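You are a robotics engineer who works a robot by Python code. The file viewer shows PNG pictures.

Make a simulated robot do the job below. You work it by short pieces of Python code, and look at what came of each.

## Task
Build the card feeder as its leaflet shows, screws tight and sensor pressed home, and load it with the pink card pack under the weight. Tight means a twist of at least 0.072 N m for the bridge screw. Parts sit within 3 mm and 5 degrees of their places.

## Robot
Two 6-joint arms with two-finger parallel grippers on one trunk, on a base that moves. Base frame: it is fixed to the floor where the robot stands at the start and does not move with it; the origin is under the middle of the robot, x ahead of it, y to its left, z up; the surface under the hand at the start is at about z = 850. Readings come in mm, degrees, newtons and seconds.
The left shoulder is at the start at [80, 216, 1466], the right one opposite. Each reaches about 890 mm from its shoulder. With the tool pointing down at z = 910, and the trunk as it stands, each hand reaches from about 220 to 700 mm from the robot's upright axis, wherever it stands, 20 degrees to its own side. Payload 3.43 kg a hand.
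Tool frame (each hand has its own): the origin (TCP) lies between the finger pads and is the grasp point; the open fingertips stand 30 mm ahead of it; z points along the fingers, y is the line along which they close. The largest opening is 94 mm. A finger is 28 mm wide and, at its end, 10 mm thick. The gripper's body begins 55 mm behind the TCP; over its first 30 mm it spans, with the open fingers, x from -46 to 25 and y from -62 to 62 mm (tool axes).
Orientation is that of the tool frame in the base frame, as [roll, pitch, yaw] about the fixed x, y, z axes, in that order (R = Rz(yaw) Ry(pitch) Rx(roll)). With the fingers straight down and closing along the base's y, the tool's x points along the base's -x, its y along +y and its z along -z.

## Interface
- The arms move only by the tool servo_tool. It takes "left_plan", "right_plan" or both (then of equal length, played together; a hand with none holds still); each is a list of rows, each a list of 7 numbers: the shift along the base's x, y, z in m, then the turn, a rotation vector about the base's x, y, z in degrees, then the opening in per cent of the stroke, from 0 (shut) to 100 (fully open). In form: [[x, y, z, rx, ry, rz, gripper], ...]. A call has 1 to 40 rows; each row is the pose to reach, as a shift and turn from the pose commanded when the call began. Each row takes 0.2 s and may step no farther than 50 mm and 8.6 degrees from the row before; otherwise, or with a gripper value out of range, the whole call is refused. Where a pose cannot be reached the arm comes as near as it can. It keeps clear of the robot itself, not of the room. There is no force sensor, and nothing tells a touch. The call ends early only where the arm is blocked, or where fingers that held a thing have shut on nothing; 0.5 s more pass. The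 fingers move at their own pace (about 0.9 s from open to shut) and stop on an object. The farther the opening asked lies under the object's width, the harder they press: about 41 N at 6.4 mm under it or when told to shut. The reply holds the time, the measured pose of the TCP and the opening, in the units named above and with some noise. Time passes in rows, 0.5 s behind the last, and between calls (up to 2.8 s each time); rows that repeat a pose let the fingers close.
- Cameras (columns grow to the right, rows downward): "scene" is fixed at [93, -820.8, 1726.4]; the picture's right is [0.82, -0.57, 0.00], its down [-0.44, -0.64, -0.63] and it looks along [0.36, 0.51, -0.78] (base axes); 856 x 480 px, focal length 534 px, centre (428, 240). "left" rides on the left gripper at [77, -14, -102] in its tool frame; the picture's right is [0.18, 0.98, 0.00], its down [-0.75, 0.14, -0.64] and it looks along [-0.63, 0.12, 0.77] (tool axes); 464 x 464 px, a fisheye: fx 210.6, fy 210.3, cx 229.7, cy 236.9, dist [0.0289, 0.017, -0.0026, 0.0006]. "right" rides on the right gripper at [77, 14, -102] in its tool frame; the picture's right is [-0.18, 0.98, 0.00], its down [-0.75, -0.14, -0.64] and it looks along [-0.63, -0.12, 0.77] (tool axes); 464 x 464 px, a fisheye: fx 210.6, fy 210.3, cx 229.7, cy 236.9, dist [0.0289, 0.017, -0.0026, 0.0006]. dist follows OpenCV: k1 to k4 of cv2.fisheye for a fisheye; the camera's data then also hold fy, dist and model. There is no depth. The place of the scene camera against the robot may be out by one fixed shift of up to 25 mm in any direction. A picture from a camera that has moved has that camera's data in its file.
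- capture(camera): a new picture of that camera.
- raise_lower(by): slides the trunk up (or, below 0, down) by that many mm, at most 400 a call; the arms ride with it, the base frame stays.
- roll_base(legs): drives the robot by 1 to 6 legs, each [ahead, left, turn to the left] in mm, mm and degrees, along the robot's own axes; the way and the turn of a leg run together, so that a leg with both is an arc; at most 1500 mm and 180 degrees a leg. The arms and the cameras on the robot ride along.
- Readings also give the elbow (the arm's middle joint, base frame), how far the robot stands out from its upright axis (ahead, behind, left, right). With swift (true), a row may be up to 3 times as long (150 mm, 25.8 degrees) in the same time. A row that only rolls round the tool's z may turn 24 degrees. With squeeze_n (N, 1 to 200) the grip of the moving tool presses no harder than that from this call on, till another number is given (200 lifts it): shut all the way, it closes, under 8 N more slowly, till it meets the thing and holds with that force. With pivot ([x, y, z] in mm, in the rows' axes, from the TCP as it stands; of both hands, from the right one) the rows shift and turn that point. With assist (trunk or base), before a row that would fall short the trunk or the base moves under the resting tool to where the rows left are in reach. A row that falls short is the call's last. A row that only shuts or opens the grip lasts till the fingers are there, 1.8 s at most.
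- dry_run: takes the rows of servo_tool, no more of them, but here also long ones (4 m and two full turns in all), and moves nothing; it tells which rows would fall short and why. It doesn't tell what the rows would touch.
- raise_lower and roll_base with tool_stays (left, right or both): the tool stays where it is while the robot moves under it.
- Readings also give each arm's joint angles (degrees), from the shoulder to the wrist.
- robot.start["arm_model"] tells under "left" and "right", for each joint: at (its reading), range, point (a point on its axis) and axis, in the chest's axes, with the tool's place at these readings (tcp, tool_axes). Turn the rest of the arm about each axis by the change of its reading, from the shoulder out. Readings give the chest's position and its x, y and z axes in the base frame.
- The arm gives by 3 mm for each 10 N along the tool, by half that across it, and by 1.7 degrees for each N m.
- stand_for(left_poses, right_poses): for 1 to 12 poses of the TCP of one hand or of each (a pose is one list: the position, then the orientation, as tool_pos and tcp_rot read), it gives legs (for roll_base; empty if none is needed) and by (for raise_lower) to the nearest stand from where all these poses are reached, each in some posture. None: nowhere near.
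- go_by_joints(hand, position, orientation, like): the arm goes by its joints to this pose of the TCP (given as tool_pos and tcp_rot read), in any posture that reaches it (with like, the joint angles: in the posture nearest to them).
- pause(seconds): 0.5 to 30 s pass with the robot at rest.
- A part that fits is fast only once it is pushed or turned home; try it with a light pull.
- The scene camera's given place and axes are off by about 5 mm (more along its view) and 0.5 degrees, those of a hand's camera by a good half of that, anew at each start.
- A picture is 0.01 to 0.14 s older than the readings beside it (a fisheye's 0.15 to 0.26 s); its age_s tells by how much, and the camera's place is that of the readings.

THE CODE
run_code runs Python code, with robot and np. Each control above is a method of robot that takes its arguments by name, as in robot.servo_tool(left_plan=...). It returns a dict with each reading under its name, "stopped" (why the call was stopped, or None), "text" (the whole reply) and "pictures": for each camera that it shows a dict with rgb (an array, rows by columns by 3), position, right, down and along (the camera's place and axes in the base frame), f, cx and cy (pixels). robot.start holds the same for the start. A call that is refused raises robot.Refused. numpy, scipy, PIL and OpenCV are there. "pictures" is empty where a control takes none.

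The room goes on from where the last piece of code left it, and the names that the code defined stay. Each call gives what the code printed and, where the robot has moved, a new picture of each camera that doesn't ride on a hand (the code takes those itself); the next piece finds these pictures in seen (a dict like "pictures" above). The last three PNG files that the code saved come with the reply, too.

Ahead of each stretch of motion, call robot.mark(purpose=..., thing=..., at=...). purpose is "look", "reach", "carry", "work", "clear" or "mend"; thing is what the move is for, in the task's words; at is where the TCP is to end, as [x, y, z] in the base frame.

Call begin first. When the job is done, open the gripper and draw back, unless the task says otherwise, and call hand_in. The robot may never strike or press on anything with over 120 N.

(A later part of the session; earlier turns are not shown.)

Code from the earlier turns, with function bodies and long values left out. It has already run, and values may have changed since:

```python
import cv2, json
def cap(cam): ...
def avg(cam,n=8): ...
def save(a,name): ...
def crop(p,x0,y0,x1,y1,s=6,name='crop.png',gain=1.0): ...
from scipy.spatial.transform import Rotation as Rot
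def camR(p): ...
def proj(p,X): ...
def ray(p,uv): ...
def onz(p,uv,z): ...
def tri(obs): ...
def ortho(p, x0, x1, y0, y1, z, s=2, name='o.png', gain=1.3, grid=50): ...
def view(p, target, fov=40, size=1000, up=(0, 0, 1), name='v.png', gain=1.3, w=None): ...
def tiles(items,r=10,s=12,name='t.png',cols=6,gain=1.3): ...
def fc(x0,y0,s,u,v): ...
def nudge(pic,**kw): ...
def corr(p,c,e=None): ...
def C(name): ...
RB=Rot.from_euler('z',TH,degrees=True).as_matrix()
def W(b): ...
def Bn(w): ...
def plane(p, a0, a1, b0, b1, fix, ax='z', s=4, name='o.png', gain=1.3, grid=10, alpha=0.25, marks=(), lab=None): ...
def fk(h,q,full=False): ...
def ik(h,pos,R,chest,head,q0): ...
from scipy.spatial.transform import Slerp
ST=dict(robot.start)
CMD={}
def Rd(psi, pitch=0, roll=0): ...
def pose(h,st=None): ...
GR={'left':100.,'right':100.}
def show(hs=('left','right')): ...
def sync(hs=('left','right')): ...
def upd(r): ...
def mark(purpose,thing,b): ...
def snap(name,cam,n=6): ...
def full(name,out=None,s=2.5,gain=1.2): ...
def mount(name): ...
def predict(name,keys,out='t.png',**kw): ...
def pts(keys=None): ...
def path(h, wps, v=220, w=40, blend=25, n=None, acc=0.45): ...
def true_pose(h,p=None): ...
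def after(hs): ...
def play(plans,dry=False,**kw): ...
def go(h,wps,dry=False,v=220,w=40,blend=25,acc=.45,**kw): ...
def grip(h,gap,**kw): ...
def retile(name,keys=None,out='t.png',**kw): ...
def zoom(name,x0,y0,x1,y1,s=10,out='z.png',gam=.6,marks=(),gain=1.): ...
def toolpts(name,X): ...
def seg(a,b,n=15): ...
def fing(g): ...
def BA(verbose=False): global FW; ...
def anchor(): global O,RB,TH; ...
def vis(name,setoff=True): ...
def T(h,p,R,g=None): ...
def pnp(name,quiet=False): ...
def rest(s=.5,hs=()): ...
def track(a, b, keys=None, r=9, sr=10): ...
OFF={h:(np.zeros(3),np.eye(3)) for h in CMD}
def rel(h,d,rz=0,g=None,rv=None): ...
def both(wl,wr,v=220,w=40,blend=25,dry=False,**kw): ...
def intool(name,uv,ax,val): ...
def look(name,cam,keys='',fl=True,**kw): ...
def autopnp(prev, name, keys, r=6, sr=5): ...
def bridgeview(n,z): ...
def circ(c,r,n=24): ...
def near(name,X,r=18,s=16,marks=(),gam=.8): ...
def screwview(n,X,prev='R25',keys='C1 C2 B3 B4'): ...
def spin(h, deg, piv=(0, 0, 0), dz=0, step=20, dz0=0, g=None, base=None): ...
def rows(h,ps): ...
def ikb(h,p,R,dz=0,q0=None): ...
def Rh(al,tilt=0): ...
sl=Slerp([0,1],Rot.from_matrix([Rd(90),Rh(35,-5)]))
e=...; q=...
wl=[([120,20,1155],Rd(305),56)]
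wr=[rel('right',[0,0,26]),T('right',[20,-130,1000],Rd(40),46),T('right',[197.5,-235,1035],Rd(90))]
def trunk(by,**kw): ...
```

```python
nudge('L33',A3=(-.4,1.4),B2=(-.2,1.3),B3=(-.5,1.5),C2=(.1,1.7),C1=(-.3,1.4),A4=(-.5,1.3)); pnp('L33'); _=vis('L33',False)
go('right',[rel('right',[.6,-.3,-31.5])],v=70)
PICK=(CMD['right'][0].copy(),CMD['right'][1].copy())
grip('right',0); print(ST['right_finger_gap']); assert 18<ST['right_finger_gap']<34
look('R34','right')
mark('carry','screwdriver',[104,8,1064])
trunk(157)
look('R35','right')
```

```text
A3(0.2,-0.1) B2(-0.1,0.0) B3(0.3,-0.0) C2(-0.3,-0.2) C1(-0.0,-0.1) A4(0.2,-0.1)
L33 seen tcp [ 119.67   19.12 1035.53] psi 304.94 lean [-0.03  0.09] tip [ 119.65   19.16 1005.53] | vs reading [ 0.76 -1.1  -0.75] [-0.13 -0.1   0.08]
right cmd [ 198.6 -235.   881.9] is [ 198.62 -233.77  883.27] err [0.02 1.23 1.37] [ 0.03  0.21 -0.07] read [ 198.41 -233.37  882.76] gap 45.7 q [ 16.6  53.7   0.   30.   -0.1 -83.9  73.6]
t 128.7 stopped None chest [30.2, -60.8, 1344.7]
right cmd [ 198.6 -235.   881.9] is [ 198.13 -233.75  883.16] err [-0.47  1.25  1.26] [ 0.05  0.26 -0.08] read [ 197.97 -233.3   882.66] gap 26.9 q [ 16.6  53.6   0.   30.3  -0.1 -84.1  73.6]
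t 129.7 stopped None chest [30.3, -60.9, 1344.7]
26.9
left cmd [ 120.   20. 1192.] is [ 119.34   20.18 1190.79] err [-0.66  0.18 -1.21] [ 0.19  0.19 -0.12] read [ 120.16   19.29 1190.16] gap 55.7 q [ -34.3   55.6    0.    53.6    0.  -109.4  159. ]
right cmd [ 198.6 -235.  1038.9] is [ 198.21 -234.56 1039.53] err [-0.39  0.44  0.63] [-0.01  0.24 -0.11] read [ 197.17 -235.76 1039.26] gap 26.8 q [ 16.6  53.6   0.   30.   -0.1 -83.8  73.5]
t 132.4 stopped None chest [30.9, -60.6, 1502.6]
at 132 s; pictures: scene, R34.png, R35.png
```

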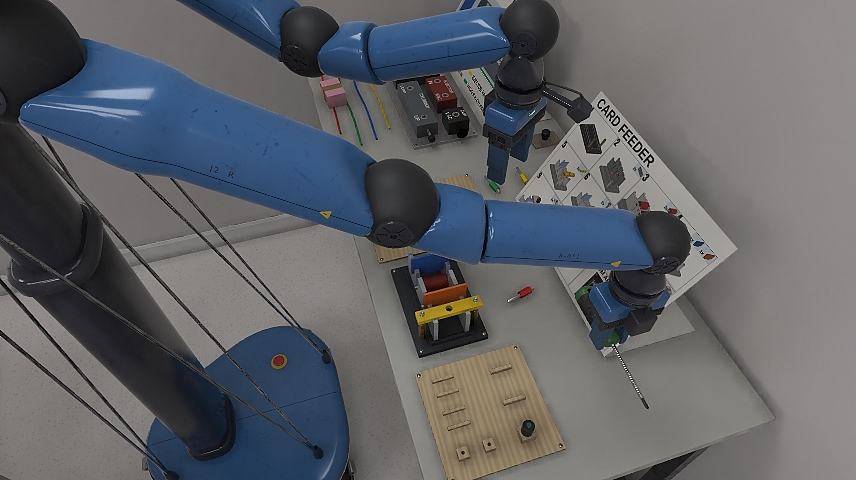

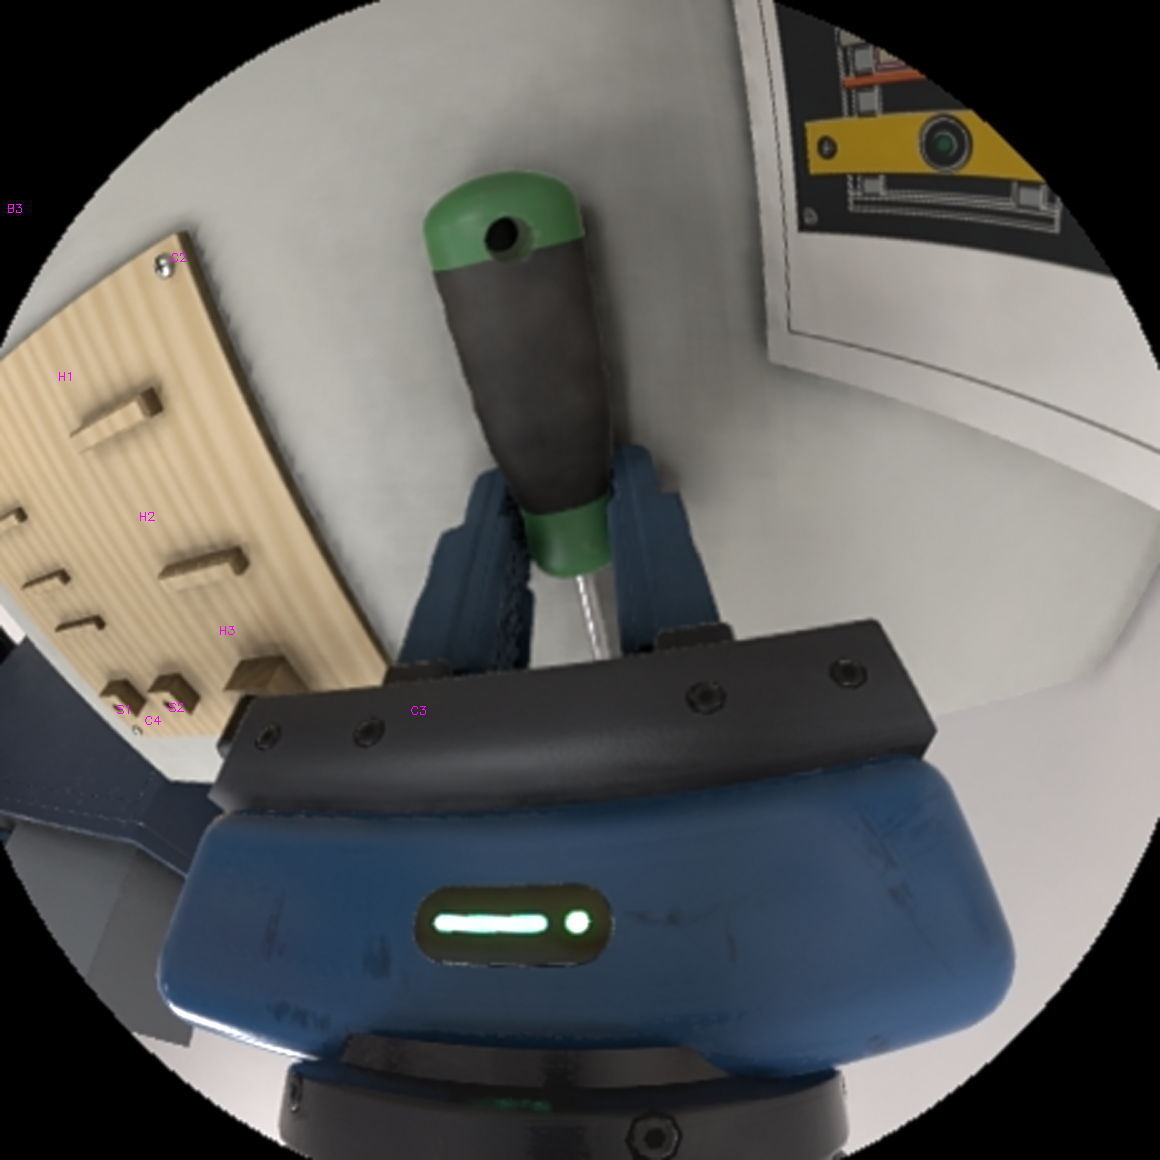

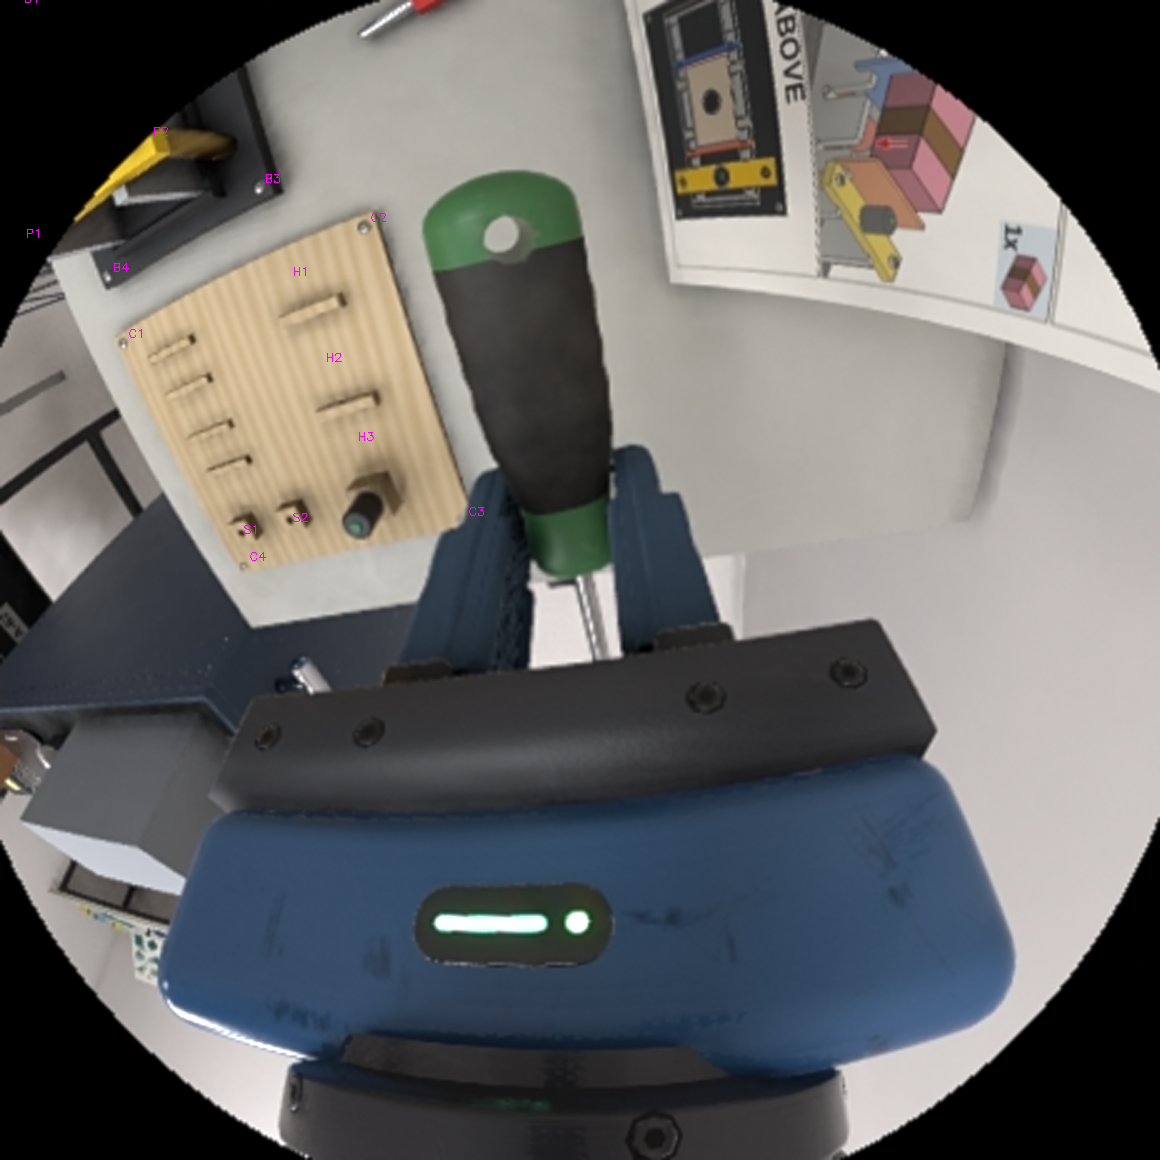

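```python
BUT=np.array([86.4,0,12.3]); TIPR=np.array([-118,0,30.8])
RH=Rh(35,-5.2); pH=np.array([119.6,19.4,1149])-RH@BUT; print(pH,pH+RH@TIPR)
wp=[(pH,RH,None)]
go('right',wp,dry=True)
go('right',wp,v=150,w=38,acc=.6)
rest(hs=['left','right'])
look('R36','right'); look('L36','left'); snap('S36','scene',12)
```

```text
[ 103.15    7.88 1064.07] [119.52  19.34 943.76]
every row is in reach
right cmd [ 103.15    7.88 1064.07] is [ 102.02    7.14 1064.93] err [-1.13 -0.74  0.86] [0.   0.35 0.33] read [ 102.04    8.23 1065.96] gap 26.8 q [  9.   -1.8   0.   88.9  85.1 -44.2  91.7]
t 136.2 stopped None chest [30.8, -60.5, 1502.6]
left cmd [ 120.   20. 1192.] is [ 119.52   19.9  1193.15] err [-0.48 -0.1   1.15] [ 0.2   0.19 -0.1 ] read [ 119.43   19.27 1191.46] gap 55.7 q [ -34.3   55.6    0.    53.7    0.  -109.5  159.1]
right cmd [ 103.15    7.88 1064.07] is [ 101.99    7.24 1065.03] err [-1.16 -0.65  0.96] [-0.03  0.33  0.36] read [ 102.01    8.33 1066.06] gap 26.8 q [  9.   -1.8   0.   88.9  85.1 -44.2  91.7]
t 136.7 stopped None chest [30.8, -60.5, 1502.6]
at 137 s; pictures: scene, R36.png, L36.png
```

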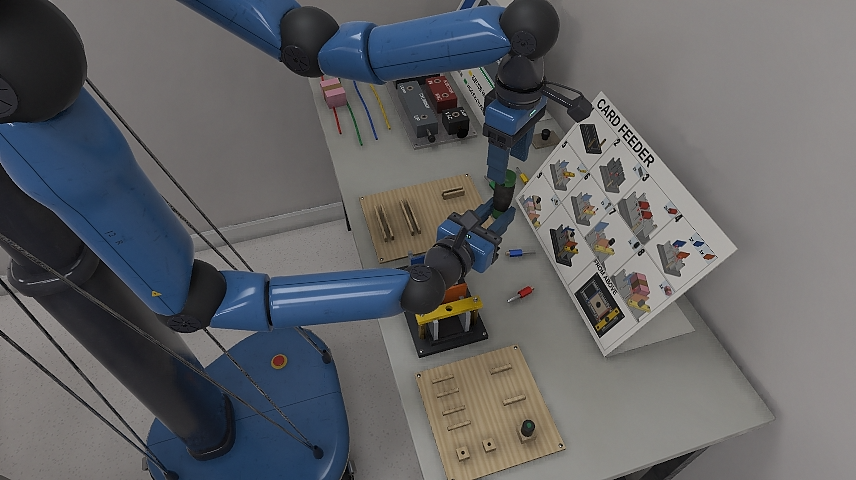

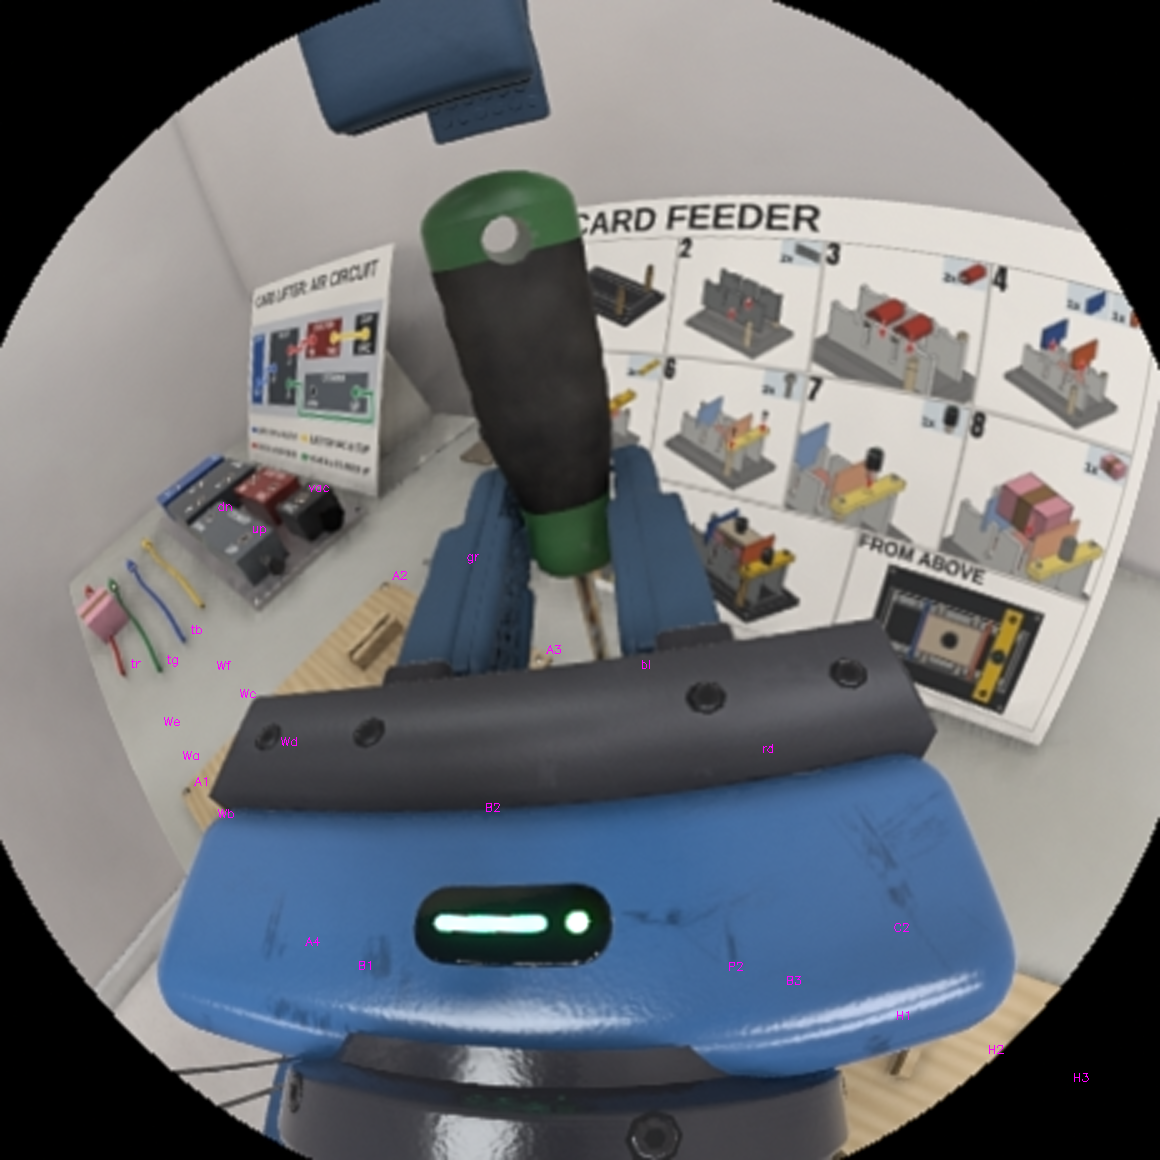

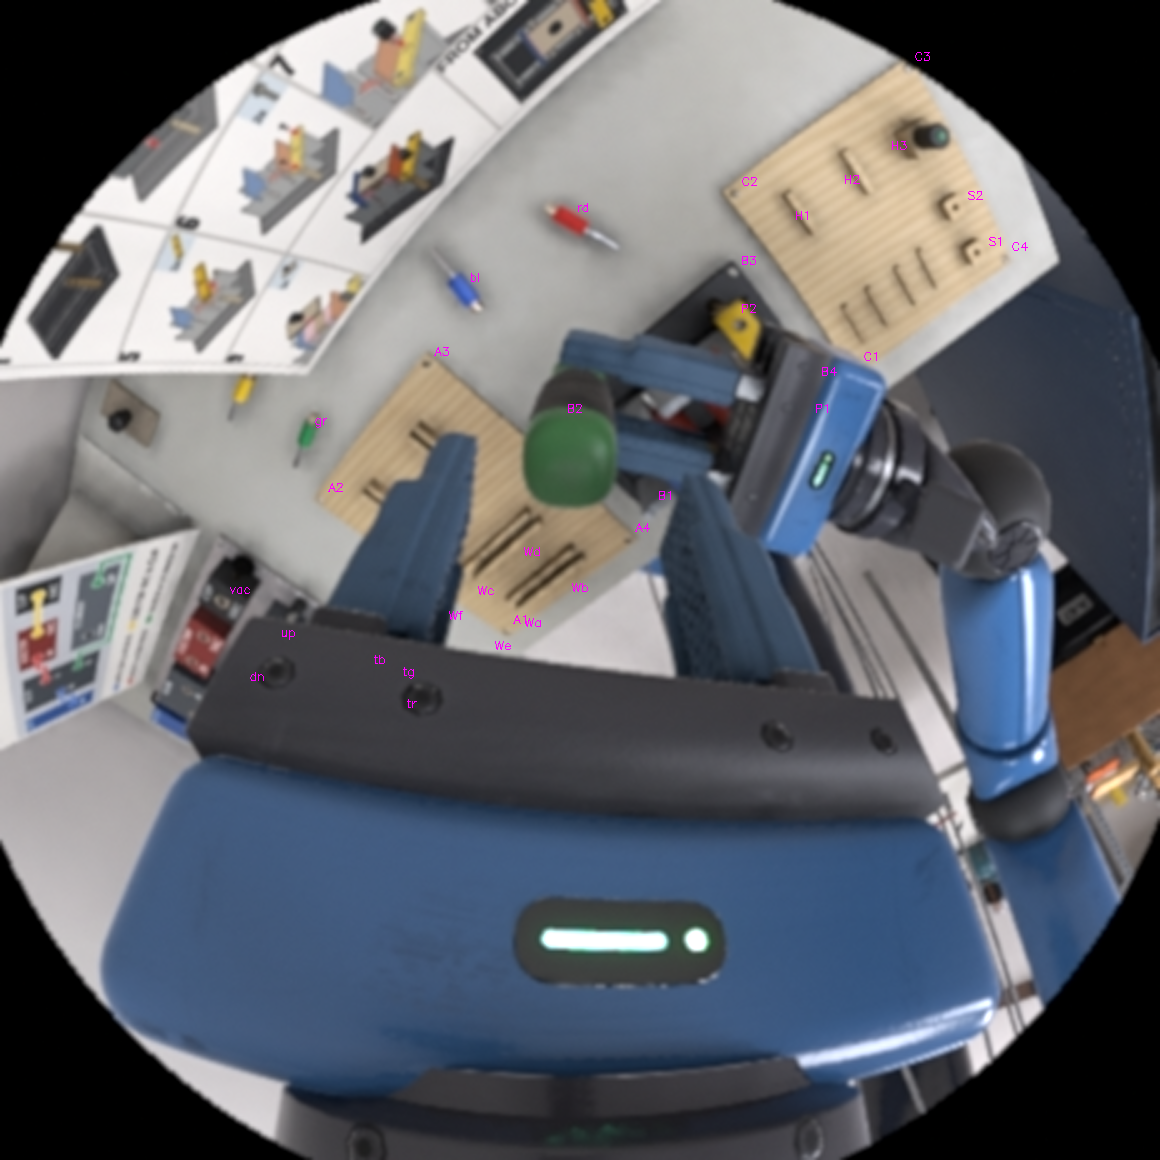

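```python
def gplane(p,o,ea,eb,a0,a1,b0,b1,s=6,gain=1.3,grid=10,alpha=.25):
    # general plane in the bench frame: up = ea, left = eb
    As=np.arange(a1,a0,-1/s); Bs=np.arange(b1,b0,-1/s); A,B=np.meshgrid(As,Bs,indexing='ij')
    uv=proj(p,W(np.array(o)+A[...,None]*np.array(ea)+B[...,None]*np.array(eb))).astype(np.float32)
    a=np.clip(cv2.remap(p['rgb'].astype(np.float32),uv[...,0],uv[...,1],cv2.INTER_CUBIC)*gain,0,255).astype(np.uint8).copy(); oo=a.copy()
    for x in np.arange(np.ceil(a0/grid)*grid,a1,grid): r=int(round((a1-x)*s)); cv2.line(oo,(0,r),(a.shape[1],r),(0,255,255),1)
    for y in np.arange(np.ceil(b0/grid)*grid,b1,grid): c=int(round((b1-y)*s)); cv2.line(oo,(c,0),(c,a.shape[0]),(0,255,255),1)
    a=cv2.addWeighted(a,1-alpha,oo,alpha,0)
    for x in np.arange(np.ceil(a0/grid)*grid,a1,grid): cv2.putText(a,'%g'%x,(2,int((a1-x)*s)-2),0,.4,(255,0,255),1)
    for y in np.arange(np.ceil(b0/grid)*grid,b1,grid): cv2.putText(a,'%g'%y,(int((b1-y)*s)+2,12),0,.4,(255,0,255),1)
    return a
def az(a): return np.array([np.cos(np.radians(a)),np.sin(np.radians(a)),0])
autopnp('L33','L36','A3 B3 C2 A4'); lp,lR=vis('L36',False)
predict('R36','A1 A2 A3 tb tg tr'.split())
o=np.array([lp[0],lp[1],1000.]); Z=np.array([0,0,1.])
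ims=[gplane(C('R36'),o,Z,az(125),0,200,-30,30),gplane(C('R36'),o-29*az(35),Z,az(125),0,200,-30,30),gplane(C('L36'),o,Z,az(215),0,200,-30,30),gplane(C('S36'),o,Z,az(150),-70,130,-30,30)]
save(np.hstack(ims),'o1.png')
```

```text
A3(-0.1,-0.3) B3(-0.0,-0.0) C2(-0.1,0.2) A4(0.7,-0.4)
L36 seen tcp [ 119.85   19.08 1192.55] psi 304.95 lean [-0.1   0.05] tip [ 119.8    19.11 1162.55] | vs reading [ 0.33 -0.82 -0.6 ] [-0.15 -0.09  0.04]
at 137 s; pictures: t.png, o1.png
```

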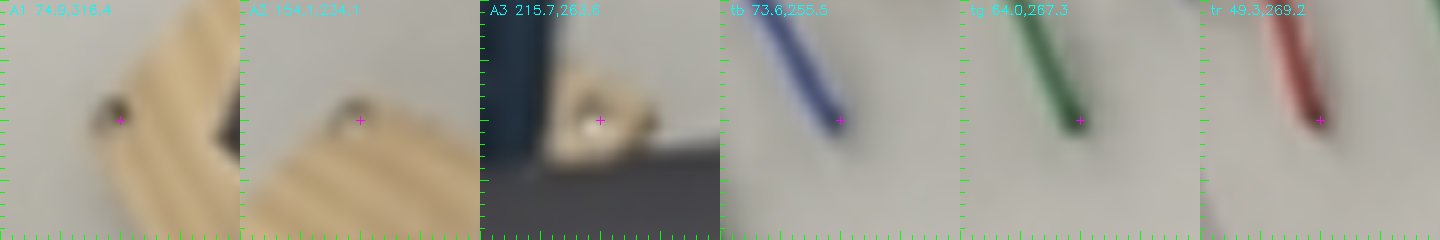

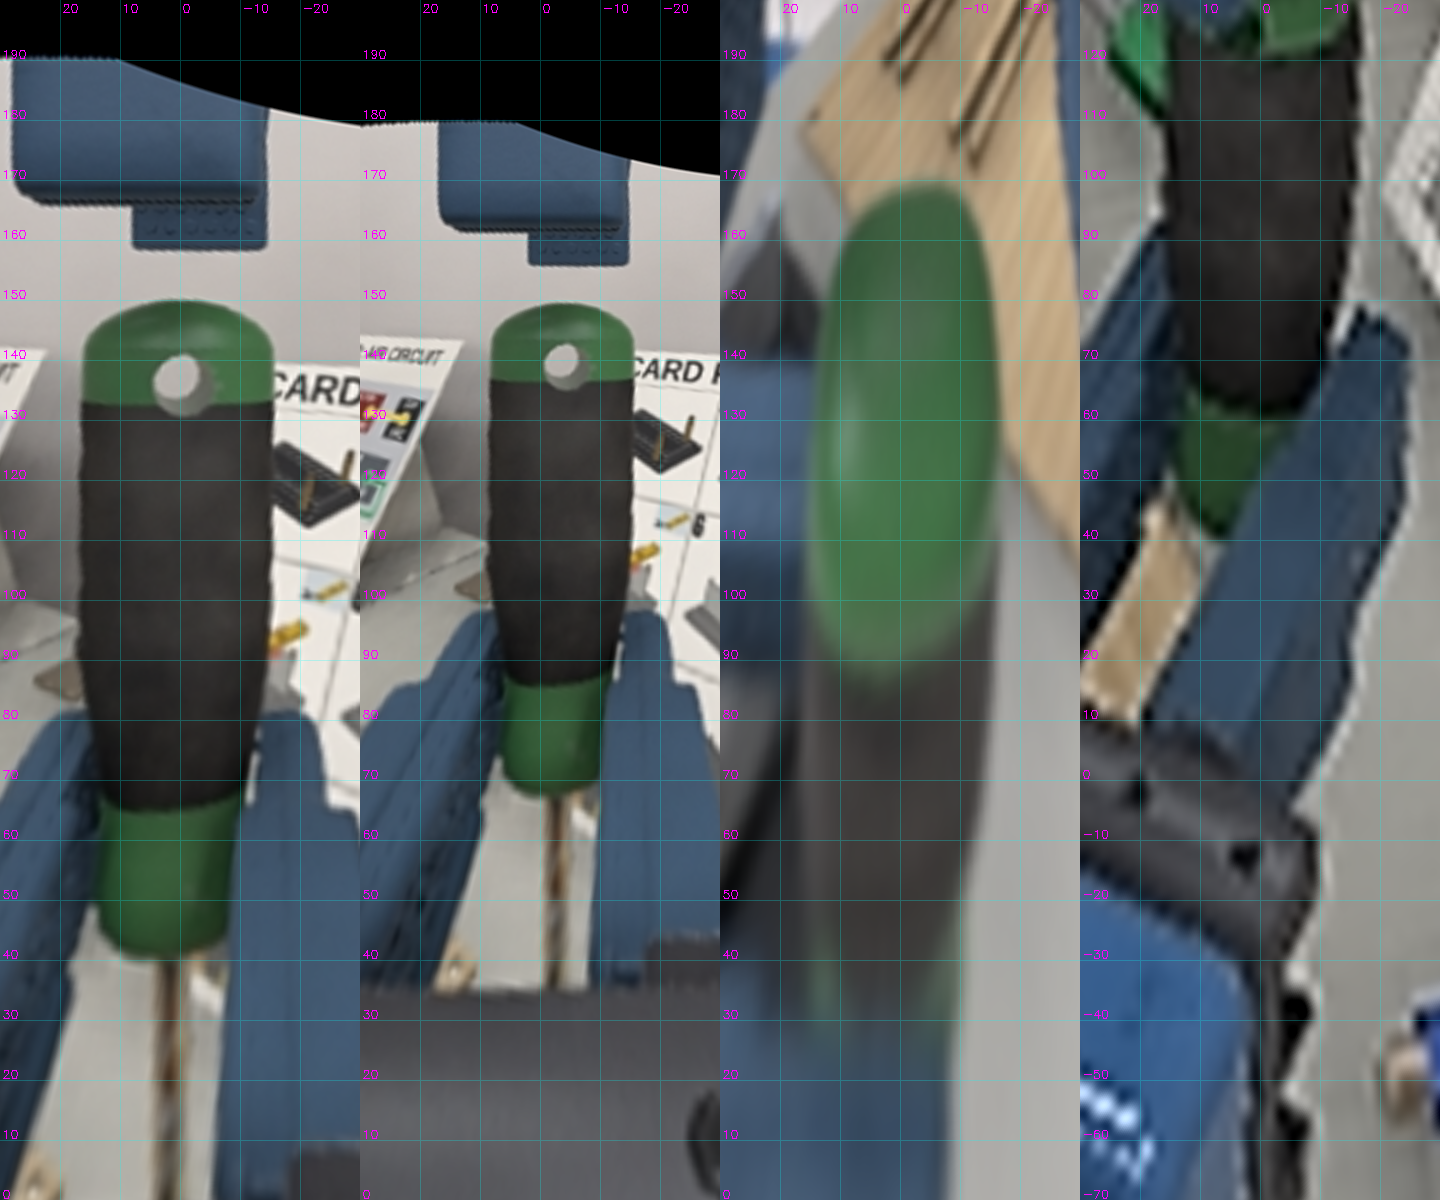

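```python
lean=.7*az(125)+.4*az(215); rv=np.cross([0,0,-1.],lean)
mark('reach','screwdriver',[119,19,1116])
go('left',[rel('left',1.0*az(125)+1.2*az(215)+[0,0,-76.5],rv=rv)],v=80)
grip('left',0); print(ST['left_finger_gap']); assert 28<ST['left_finger_gap']<42
HAND={h:(CMD[h][0].copy(),CMD[h][1].copy()) for h in CMD}
look('R37','right',fl=False)
mark('clear','screwdriver',[-40,-150,990])
grip('right',50)
go('right',[(CMD['right'][0]-85*CMD['right'][1][:,2],None,None)],v=120)
rest(hs=['left','right'])
look('R38','right'); look('L38','left'); snap('S38','scene',12)
```

```text
left cmd [ 118.44   20.13 1115.5 ] is [ 117.13   19.55 1116.54] err [-1.31 -0.58  1.04] [ 0.   -0.09 -0.08] read [ 118.73   20.83 1115.76] gap 55.7 q [-34.3  53.3   0.   44.6   0.1 -98.6 159.1]
t 138.7 stopped None chest [30.7, -60.4, 1502.7]
left cmd [ 118.44   20.13 1115.5 ] is [ 117.3    20.71 1115.9 ] err [-1.15  0.58  0.4 ] [ 0.04 -0.07  0.06] read [ 118.68   19.98 1116.46] gap 30.7 q [-34.2  53.3   0.   44.4   0.1 -98.6 159.2]
t 139.8 stopped None chest [30.8, -60.4, 1502.7]
30.7
right cmd [ 103.15    7.88 1064.07] is [ 102.68    7.88 1066.35] err [-0.47 -0.01  2.28] [-0.09 -0.25  0.03] read [ 101.65    9.16 1065.66] gap 49.8 q [  8.8  -1.9   0.   88.8  85.8 -43.6  90.8]
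t 140.6 stopped None chest [30.7, -60.5, 1502.7]
right cmd [  33.81  -40.67 1071.77] is [  31.53  -41.38 1071.65] err [-2.28 -0.71 -0.13] [-0.12 -0.02  0.07] read [  32.81  -41.58 1073.06] gap 49.8 q [ 20.8 -10.7   0.   99.   84.9 -55.7  91.3]
t 142.3 stopped None chest [30.8, -60.4, 1502.7]
left cmd [ 118.44   20.13 1115.5 ] is [ 117.01   19.48 1115.84] err [-1.43 -0.65  0.34] [ 0.01  0.02 -0.08] read [ 117.96   20.59 1115.36] gap 30.7 q [-34.3  53.3   0.   44.5   0.1 -98.6 159.1]
right cmd [  33.81  -40.67 1071.77] is [  31.27  -41.06 1071.68] err [-2.54 -0.39 -0.09] [-0.11 -0.02  0.05] read [  32.5   -41.26 1072.96] gap 49.8 q [ 20.8 -10.8   0.   99.   84.9 -55.6  91.3]
t 142.8 stopped None chest [30.7, -60.4, 1502.6]
at 143 s; pictures: scene, R38.png, L38.png
```

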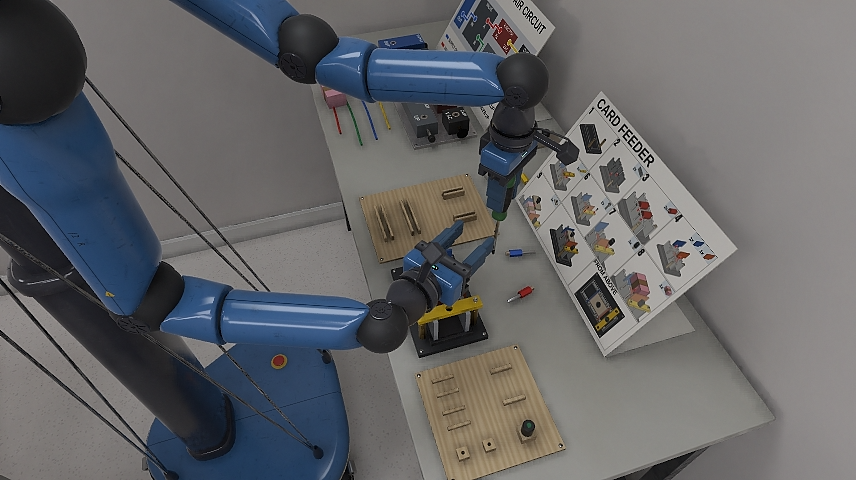

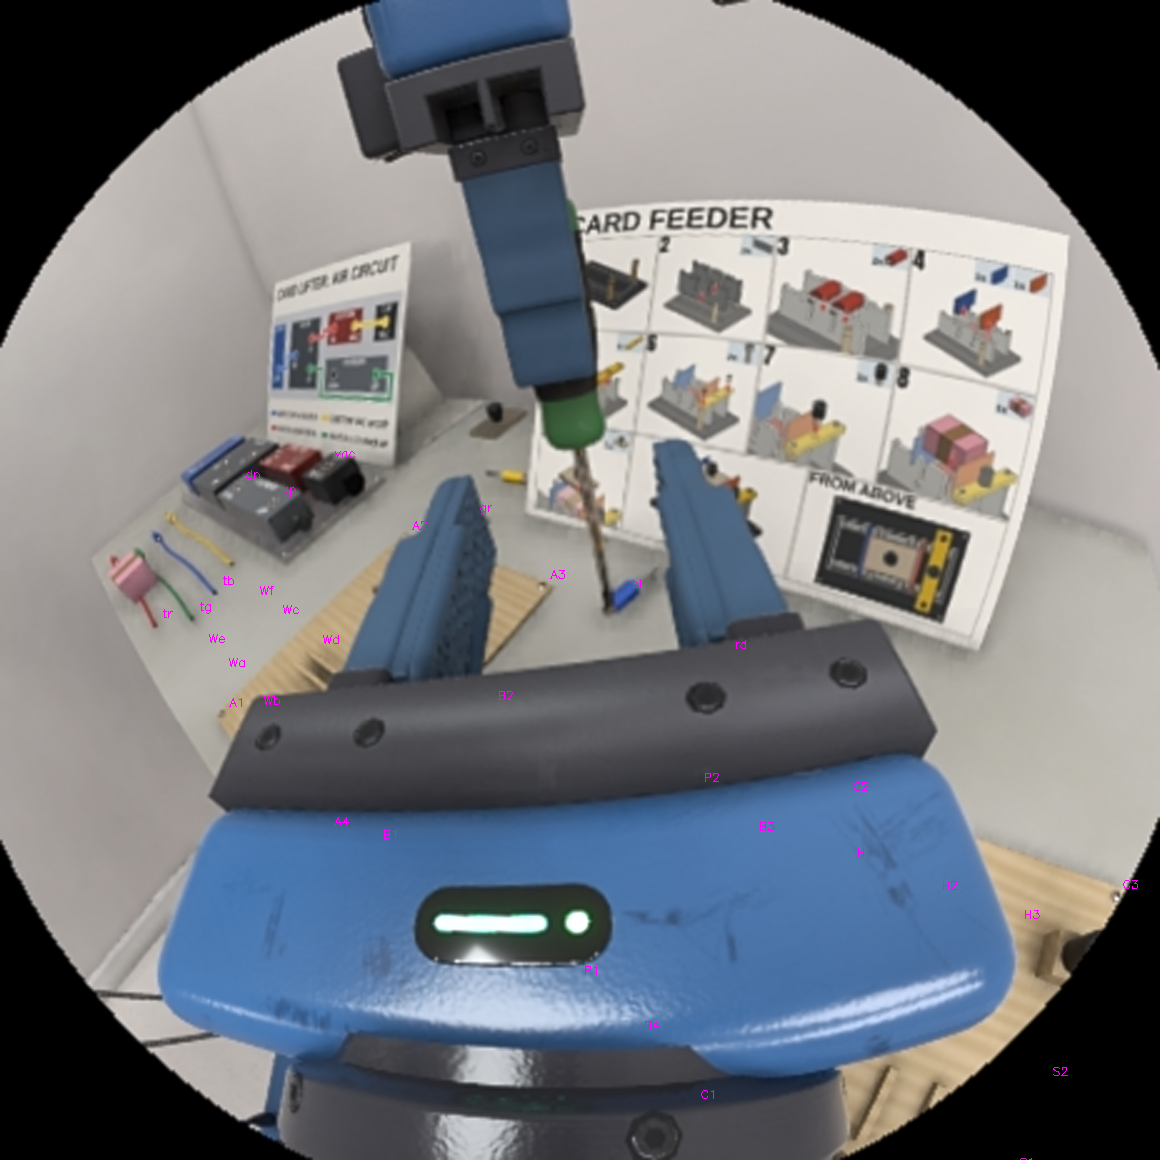

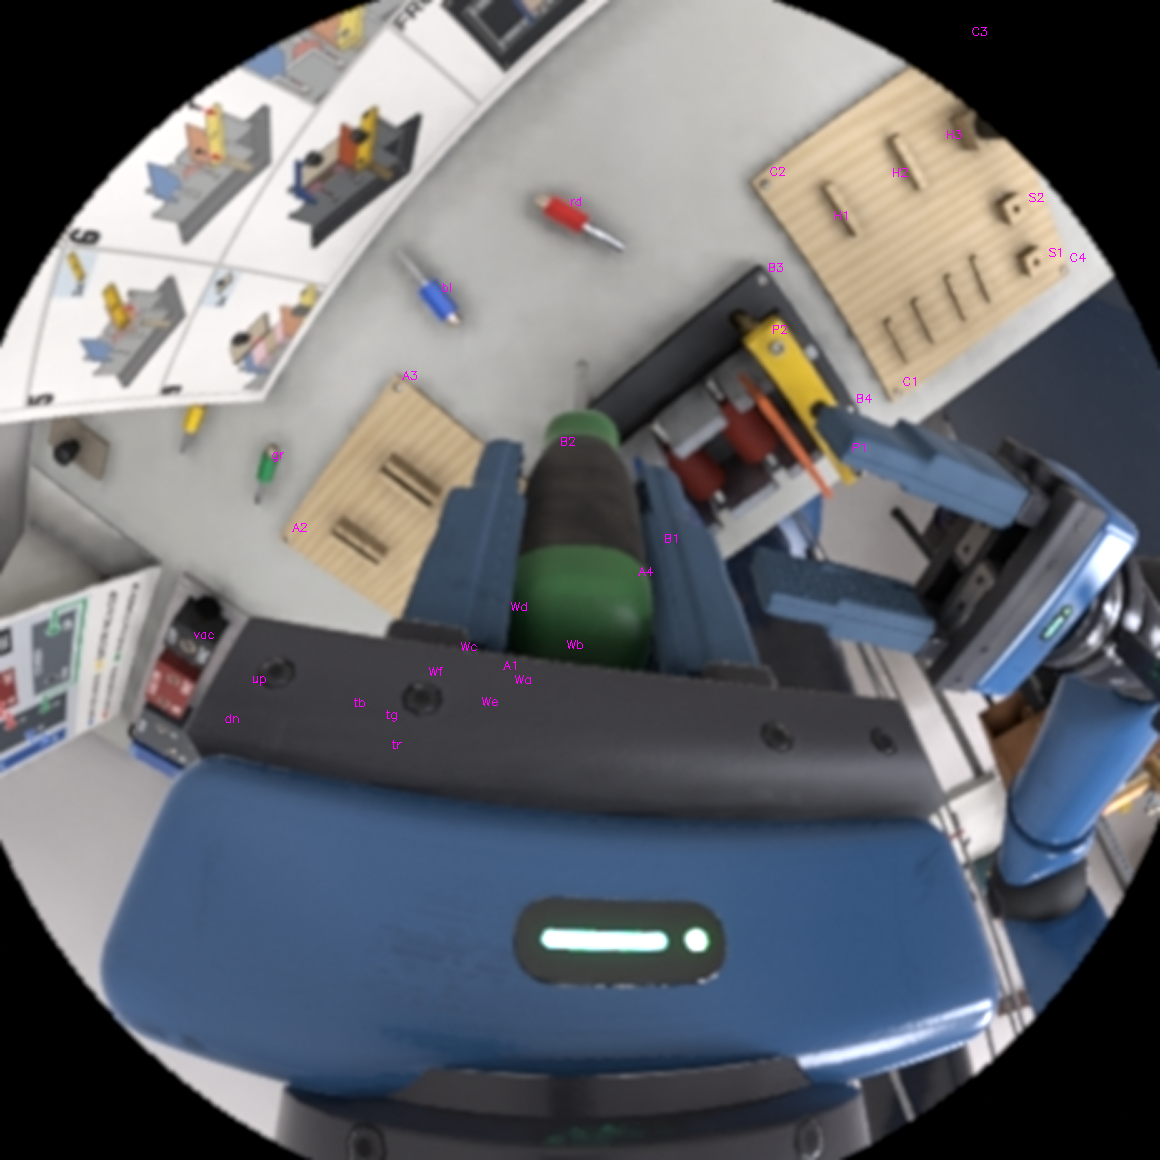

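```python
import inspect
print({h:(np.round(CMD[h][0],2)) for h in CMD}, GR)
for h in ('left','right'): print(h, np.round(CMD[h][1],4), true_pose(h))
print(OFF)
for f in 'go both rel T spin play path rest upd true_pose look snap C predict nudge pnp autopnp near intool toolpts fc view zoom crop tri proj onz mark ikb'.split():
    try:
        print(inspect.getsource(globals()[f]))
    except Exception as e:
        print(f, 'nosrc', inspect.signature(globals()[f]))
```

```text
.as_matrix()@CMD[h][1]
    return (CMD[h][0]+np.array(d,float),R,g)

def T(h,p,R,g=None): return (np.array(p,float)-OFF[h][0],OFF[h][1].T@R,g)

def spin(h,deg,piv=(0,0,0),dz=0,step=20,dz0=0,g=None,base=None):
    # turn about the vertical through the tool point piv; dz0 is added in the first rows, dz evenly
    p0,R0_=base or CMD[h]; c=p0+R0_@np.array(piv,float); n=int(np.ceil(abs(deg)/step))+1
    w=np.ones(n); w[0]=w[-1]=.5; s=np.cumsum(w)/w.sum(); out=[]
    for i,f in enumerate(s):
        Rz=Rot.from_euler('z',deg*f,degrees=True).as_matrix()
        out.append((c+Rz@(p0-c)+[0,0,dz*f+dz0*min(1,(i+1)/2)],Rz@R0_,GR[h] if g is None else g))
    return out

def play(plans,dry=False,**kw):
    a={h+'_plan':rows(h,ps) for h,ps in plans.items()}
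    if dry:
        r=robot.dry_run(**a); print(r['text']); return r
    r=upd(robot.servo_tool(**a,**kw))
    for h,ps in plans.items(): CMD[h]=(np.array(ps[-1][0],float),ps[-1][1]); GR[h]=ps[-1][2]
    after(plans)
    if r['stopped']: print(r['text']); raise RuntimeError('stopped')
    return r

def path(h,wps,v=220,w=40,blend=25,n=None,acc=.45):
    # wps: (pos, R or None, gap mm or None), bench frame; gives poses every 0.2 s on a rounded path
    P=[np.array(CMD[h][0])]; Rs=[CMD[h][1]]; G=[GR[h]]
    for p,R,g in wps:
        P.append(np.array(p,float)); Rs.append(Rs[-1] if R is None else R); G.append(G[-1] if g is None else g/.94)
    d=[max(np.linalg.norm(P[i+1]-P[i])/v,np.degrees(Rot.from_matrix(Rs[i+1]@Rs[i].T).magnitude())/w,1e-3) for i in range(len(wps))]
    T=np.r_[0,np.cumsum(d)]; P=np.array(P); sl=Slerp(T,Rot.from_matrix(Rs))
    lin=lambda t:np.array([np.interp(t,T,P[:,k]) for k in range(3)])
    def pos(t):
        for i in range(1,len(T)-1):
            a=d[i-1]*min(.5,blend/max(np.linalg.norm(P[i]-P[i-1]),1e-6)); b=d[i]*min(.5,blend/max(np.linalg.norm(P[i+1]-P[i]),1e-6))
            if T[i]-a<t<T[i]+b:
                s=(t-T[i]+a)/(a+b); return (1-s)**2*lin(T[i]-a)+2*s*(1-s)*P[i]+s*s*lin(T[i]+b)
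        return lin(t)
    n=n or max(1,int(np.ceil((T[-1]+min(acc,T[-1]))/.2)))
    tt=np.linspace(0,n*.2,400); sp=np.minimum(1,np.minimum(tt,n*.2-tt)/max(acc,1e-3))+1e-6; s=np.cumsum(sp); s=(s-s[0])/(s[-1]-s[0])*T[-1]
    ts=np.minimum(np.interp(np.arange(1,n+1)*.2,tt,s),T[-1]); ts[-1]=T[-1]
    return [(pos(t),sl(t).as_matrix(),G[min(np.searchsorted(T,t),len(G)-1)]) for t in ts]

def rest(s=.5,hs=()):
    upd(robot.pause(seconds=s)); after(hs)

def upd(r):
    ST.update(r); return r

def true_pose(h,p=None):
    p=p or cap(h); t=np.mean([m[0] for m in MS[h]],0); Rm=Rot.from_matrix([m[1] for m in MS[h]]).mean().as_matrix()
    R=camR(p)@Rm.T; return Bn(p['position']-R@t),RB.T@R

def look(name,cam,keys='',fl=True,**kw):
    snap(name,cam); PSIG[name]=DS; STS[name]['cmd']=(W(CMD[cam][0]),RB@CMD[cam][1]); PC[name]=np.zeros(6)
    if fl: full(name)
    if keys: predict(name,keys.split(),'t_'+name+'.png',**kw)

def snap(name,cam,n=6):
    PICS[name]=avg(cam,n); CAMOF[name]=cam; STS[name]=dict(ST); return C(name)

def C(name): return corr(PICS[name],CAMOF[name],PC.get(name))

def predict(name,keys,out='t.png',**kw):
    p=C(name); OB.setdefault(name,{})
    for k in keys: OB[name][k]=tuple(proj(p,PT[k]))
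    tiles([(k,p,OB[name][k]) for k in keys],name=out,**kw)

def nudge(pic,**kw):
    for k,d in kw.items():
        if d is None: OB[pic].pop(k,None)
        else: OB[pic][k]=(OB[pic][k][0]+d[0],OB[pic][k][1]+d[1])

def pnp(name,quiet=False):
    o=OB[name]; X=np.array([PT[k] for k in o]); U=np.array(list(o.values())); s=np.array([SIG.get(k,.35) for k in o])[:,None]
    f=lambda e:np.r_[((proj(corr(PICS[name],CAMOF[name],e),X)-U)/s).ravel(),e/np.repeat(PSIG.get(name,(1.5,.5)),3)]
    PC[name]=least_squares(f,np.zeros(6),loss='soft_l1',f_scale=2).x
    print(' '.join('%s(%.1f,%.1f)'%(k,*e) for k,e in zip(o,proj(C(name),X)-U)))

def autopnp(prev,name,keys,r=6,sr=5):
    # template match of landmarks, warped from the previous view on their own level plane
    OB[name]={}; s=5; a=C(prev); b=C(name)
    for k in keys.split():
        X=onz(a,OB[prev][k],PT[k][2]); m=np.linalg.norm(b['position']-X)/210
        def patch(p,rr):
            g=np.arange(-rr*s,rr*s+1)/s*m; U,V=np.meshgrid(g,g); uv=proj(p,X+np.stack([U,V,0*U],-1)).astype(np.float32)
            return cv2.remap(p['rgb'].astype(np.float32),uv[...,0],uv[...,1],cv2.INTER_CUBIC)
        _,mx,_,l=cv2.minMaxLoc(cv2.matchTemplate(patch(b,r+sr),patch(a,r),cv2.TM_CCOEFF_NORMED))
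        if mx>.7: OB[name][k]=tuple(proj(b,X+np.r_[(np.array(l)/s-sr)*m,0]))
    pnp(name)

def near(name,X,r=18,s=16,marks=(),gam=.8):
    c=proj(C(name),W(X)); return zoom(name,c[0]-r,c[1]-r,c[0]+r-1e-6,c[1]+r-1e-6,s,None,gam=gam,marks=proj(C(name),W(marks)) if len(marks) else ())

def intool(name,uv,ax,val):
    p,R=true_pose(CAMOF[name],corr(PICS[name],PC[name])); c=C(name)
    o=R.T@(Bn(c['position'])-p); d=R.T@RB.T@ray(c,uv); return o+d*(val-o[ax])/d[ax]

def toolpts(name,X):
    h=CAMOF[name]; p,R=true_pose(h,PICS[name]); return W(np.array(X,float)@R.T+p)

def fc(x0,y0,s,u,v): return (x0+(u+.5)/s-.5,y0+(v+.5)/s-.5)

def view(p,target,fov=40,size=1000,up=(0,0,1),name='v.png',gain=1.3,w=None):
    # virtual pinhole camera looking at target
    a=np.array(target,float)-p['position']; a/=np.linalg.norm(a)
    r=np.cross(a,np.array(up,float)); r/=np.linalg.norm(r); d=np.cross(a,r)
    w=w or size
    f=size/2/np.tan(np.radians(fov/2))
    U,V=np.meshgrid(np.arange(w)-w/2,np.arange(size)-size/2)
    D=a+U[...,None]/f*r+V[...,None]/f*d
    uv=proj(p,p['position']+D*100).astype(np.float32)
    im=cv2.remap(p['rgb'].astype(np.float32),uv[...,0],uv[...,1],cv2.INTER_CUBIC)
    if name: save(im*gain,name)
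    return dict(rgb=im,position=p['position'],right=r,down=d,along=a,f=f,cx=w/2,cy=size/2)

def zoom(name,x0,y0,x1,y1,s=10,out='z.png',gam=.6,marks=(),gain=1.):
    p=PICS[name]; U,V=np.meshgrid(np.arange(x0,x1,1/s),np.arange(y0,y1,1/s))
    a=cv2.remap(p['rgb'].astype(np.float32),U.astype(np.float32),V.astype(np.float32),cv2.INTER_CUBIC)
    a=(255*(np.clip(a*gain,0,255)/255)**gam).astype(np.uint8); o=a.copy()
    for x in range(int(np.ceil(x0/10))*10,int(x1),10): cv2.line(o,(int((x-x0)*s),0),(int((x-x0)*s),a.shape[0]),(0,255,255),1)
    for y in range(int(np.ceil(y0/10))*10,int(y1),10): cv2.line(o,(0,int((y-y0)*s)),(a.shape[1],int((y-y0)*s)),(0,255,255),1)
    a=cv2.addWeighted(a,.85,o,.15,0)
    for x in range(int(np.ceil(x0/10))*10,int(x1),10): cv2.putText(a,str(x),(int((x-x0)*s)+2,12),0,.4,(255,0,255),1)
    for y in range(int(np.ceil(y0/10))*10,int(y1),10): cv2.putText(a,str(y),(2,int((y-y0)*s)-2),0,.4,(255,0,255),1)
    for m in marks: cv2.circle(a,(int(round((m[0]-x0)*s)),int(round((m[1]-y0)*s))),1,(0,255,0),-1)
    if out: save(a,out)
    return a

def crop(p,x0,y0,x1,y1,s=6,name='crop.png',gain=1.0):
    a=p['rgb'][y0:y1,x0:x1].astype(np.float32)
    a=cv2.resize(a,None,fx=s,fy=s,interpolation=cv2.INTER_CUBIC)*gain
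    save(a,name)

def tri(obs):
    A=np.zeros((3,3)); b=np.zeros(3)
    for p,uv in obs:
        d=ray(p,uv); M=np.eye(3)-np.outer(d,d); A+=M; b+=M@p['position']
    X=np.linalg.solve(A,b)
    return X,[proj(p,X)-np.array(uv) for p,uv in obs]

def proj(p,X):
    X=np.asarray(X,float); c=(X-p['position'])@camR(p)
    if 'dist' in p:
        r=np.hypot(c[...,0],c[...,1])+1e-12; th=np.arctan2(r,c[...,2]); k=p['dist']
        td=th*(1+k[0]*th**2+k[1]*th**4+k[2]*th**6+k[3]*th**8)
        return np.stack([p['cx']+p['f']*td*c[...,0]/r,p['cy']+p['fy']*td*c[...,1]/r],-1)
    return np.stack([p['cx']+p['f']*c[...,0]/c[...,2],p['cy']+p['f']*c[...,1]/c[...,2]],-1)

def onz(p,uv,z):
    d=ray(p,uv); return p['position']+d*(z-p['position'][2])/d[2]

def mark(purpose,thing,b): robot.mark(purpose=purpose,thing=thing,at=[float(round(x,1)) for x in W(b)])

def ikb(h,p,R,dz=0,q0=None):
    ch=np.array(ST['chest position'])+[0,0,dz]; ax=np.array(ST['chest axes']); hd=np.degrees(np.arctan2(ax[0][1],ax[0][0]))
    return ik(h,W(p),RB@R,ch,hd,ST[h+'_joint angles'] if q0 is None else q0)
at 143 s; pictures: none, as the robot has not moved
```

```python
print({h:(np.round(CMD[h][0],2)) for h in CMD}, GR)
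for h in ('left','right'): print(h, np.round(CMD[h][1],4), true_pose(h))
print(OFF)
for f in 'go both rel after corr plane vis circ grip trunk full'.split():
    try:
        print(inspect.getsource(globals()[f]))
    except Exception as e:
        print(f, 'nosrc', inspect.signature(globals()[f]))
print(ST['text'])
full('L38'); full('R38'); full('S38')
```

```text
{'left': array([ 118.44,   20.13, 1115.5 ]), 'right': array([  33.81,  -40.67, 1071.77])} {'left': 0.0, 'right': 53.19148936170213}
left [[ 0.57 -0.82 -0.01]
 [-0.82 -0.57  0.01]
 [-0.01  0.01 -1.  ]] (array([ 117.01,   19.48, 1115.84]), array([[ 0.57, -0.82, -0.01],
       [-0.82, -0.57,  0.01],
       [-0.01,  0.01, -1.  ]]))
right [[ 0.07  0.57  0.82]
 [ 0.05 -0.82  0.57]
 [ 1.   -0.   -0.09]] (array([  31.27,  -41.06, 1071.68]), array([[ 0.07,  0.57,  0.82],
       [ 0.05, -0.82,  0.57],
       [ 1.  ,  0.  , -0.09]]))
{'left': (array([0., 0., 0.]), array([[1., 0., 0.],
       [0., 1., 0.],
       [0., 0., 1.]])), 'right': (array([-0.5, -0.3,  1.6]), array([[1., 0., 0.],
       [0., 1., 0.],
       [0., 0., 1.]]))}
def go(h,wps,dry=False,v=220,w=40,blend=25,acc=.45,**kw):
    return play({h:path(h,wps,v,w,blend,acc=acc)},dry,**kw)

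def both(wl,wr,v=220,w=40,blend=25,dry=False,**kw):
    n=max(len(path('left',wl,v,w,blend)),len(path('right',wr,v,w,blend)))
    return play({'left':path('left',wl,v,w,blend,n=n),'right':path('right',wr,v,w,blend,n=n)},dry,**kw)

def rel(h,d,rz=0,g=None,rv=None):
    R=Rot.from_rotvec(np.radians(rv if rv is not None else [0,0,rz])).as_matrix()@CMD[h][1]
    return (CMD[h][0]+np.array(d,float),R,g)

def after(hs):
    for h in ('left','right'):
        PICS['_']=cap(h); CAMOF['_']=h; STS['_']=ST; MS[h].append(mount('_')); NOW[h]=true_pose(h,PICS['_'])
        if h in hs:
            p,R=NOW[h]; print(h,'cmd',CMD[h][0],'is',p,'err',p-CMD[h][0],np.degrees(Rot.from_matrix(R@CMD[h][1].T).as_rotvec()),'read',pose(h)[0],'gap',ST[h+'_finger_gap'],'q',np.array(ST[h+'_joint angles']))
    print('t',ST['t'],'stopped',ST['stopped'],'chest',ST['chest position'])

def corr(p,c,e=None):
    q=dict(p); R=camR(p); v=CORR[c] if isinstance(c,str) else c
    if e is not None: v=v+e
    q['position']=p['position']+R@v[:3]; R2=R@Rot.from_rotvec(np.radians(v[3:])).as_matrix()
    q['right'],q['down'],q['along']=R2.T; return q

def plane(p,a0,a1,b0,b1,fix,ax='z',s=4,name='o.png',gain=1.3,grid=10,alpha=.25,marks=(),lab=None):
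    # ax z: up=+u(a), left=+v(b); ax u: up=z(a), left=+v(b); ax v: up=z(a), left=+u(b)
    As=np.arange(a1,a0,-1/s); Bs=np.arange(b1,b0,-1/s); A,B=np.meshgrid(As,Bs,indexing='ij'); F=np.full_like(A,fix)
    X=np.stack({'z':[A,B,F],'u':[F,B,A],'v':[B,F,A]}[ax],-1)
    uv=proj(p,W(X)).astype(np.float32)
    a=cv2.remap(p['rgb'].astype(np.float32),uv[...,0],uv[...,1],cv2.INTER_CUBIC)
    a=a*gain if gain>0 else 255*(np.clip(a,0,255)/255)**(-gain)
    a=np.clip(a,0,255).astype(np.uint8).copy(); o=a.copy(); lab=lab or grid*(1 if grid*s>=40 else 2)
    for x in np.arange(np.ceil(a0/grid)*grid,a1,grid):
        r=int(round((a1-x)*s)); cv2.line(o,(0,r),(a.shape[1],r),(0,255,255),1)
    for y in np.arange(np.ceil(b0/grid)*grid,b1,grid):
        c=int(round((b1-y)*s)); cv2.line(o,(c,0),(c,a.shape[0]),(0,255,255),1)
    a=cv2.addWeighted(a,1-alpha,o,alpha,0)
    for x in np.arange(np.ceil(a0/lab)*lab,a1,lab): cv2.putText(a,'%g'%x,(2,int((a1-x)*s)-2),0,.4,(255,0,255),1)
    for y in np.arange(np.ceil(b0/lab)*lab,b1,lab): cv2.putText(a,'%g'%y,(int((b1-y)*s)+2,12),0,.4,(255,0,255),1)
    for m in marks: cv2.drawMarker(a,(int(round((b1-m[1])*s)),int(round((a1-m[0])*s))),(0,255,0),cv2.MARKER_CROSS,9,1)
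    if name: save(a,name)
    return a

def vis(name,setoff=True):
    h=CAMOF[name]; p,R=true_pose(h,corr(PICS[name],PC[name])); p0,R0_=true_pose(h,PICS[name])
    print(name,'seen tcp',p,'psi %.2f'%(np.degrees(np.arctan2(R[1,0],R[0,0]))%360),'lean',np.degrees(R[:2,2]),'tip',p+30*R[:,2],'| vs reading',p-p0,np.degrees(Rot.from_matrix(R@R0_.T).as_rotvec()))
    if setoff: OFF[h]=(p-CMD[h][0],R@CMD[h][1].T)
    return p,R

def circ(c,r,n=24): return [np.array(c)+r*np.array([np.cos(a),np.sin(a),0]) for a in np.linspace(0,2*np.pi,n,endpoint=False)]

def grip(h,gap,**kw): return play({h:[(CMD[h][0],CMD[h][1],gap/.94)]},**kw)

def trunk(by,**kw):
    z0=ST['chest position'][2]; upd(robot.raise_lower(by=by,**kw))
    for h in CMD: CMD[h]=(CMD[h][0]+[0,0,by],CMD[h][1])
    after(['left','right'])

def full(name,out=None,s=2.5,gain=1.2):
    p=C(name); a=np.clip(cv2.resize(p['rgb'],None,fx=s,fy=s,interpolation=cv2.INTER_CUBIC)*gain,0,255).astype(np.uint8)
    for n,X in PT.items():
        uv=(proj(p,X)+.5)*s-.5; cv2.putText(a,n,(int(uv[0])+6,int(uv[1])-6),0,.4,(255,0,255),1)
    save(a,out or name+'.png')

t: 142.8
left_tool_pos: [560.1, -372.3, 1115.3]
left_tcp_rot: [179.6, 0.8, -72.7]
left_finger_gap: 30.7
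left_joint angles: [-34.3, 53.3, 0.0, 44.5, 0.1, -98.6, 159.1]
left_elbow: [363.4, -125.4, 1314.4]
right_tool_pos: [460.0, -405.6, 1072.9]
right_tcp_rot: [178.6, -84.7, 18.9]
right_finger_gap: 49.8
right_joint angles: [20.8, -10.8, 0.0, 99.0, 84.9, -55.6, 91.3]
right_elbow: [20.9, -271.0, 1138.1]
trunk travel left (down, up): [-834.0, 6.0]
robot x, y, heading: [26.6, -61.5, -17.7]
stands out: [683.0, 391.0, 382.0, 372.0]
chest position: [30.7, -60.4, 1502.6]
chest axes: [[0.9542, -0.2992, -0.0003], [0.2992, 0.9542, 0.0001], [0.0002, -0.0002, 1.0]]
at 143 s; pictures: L38.png, R38.png
```

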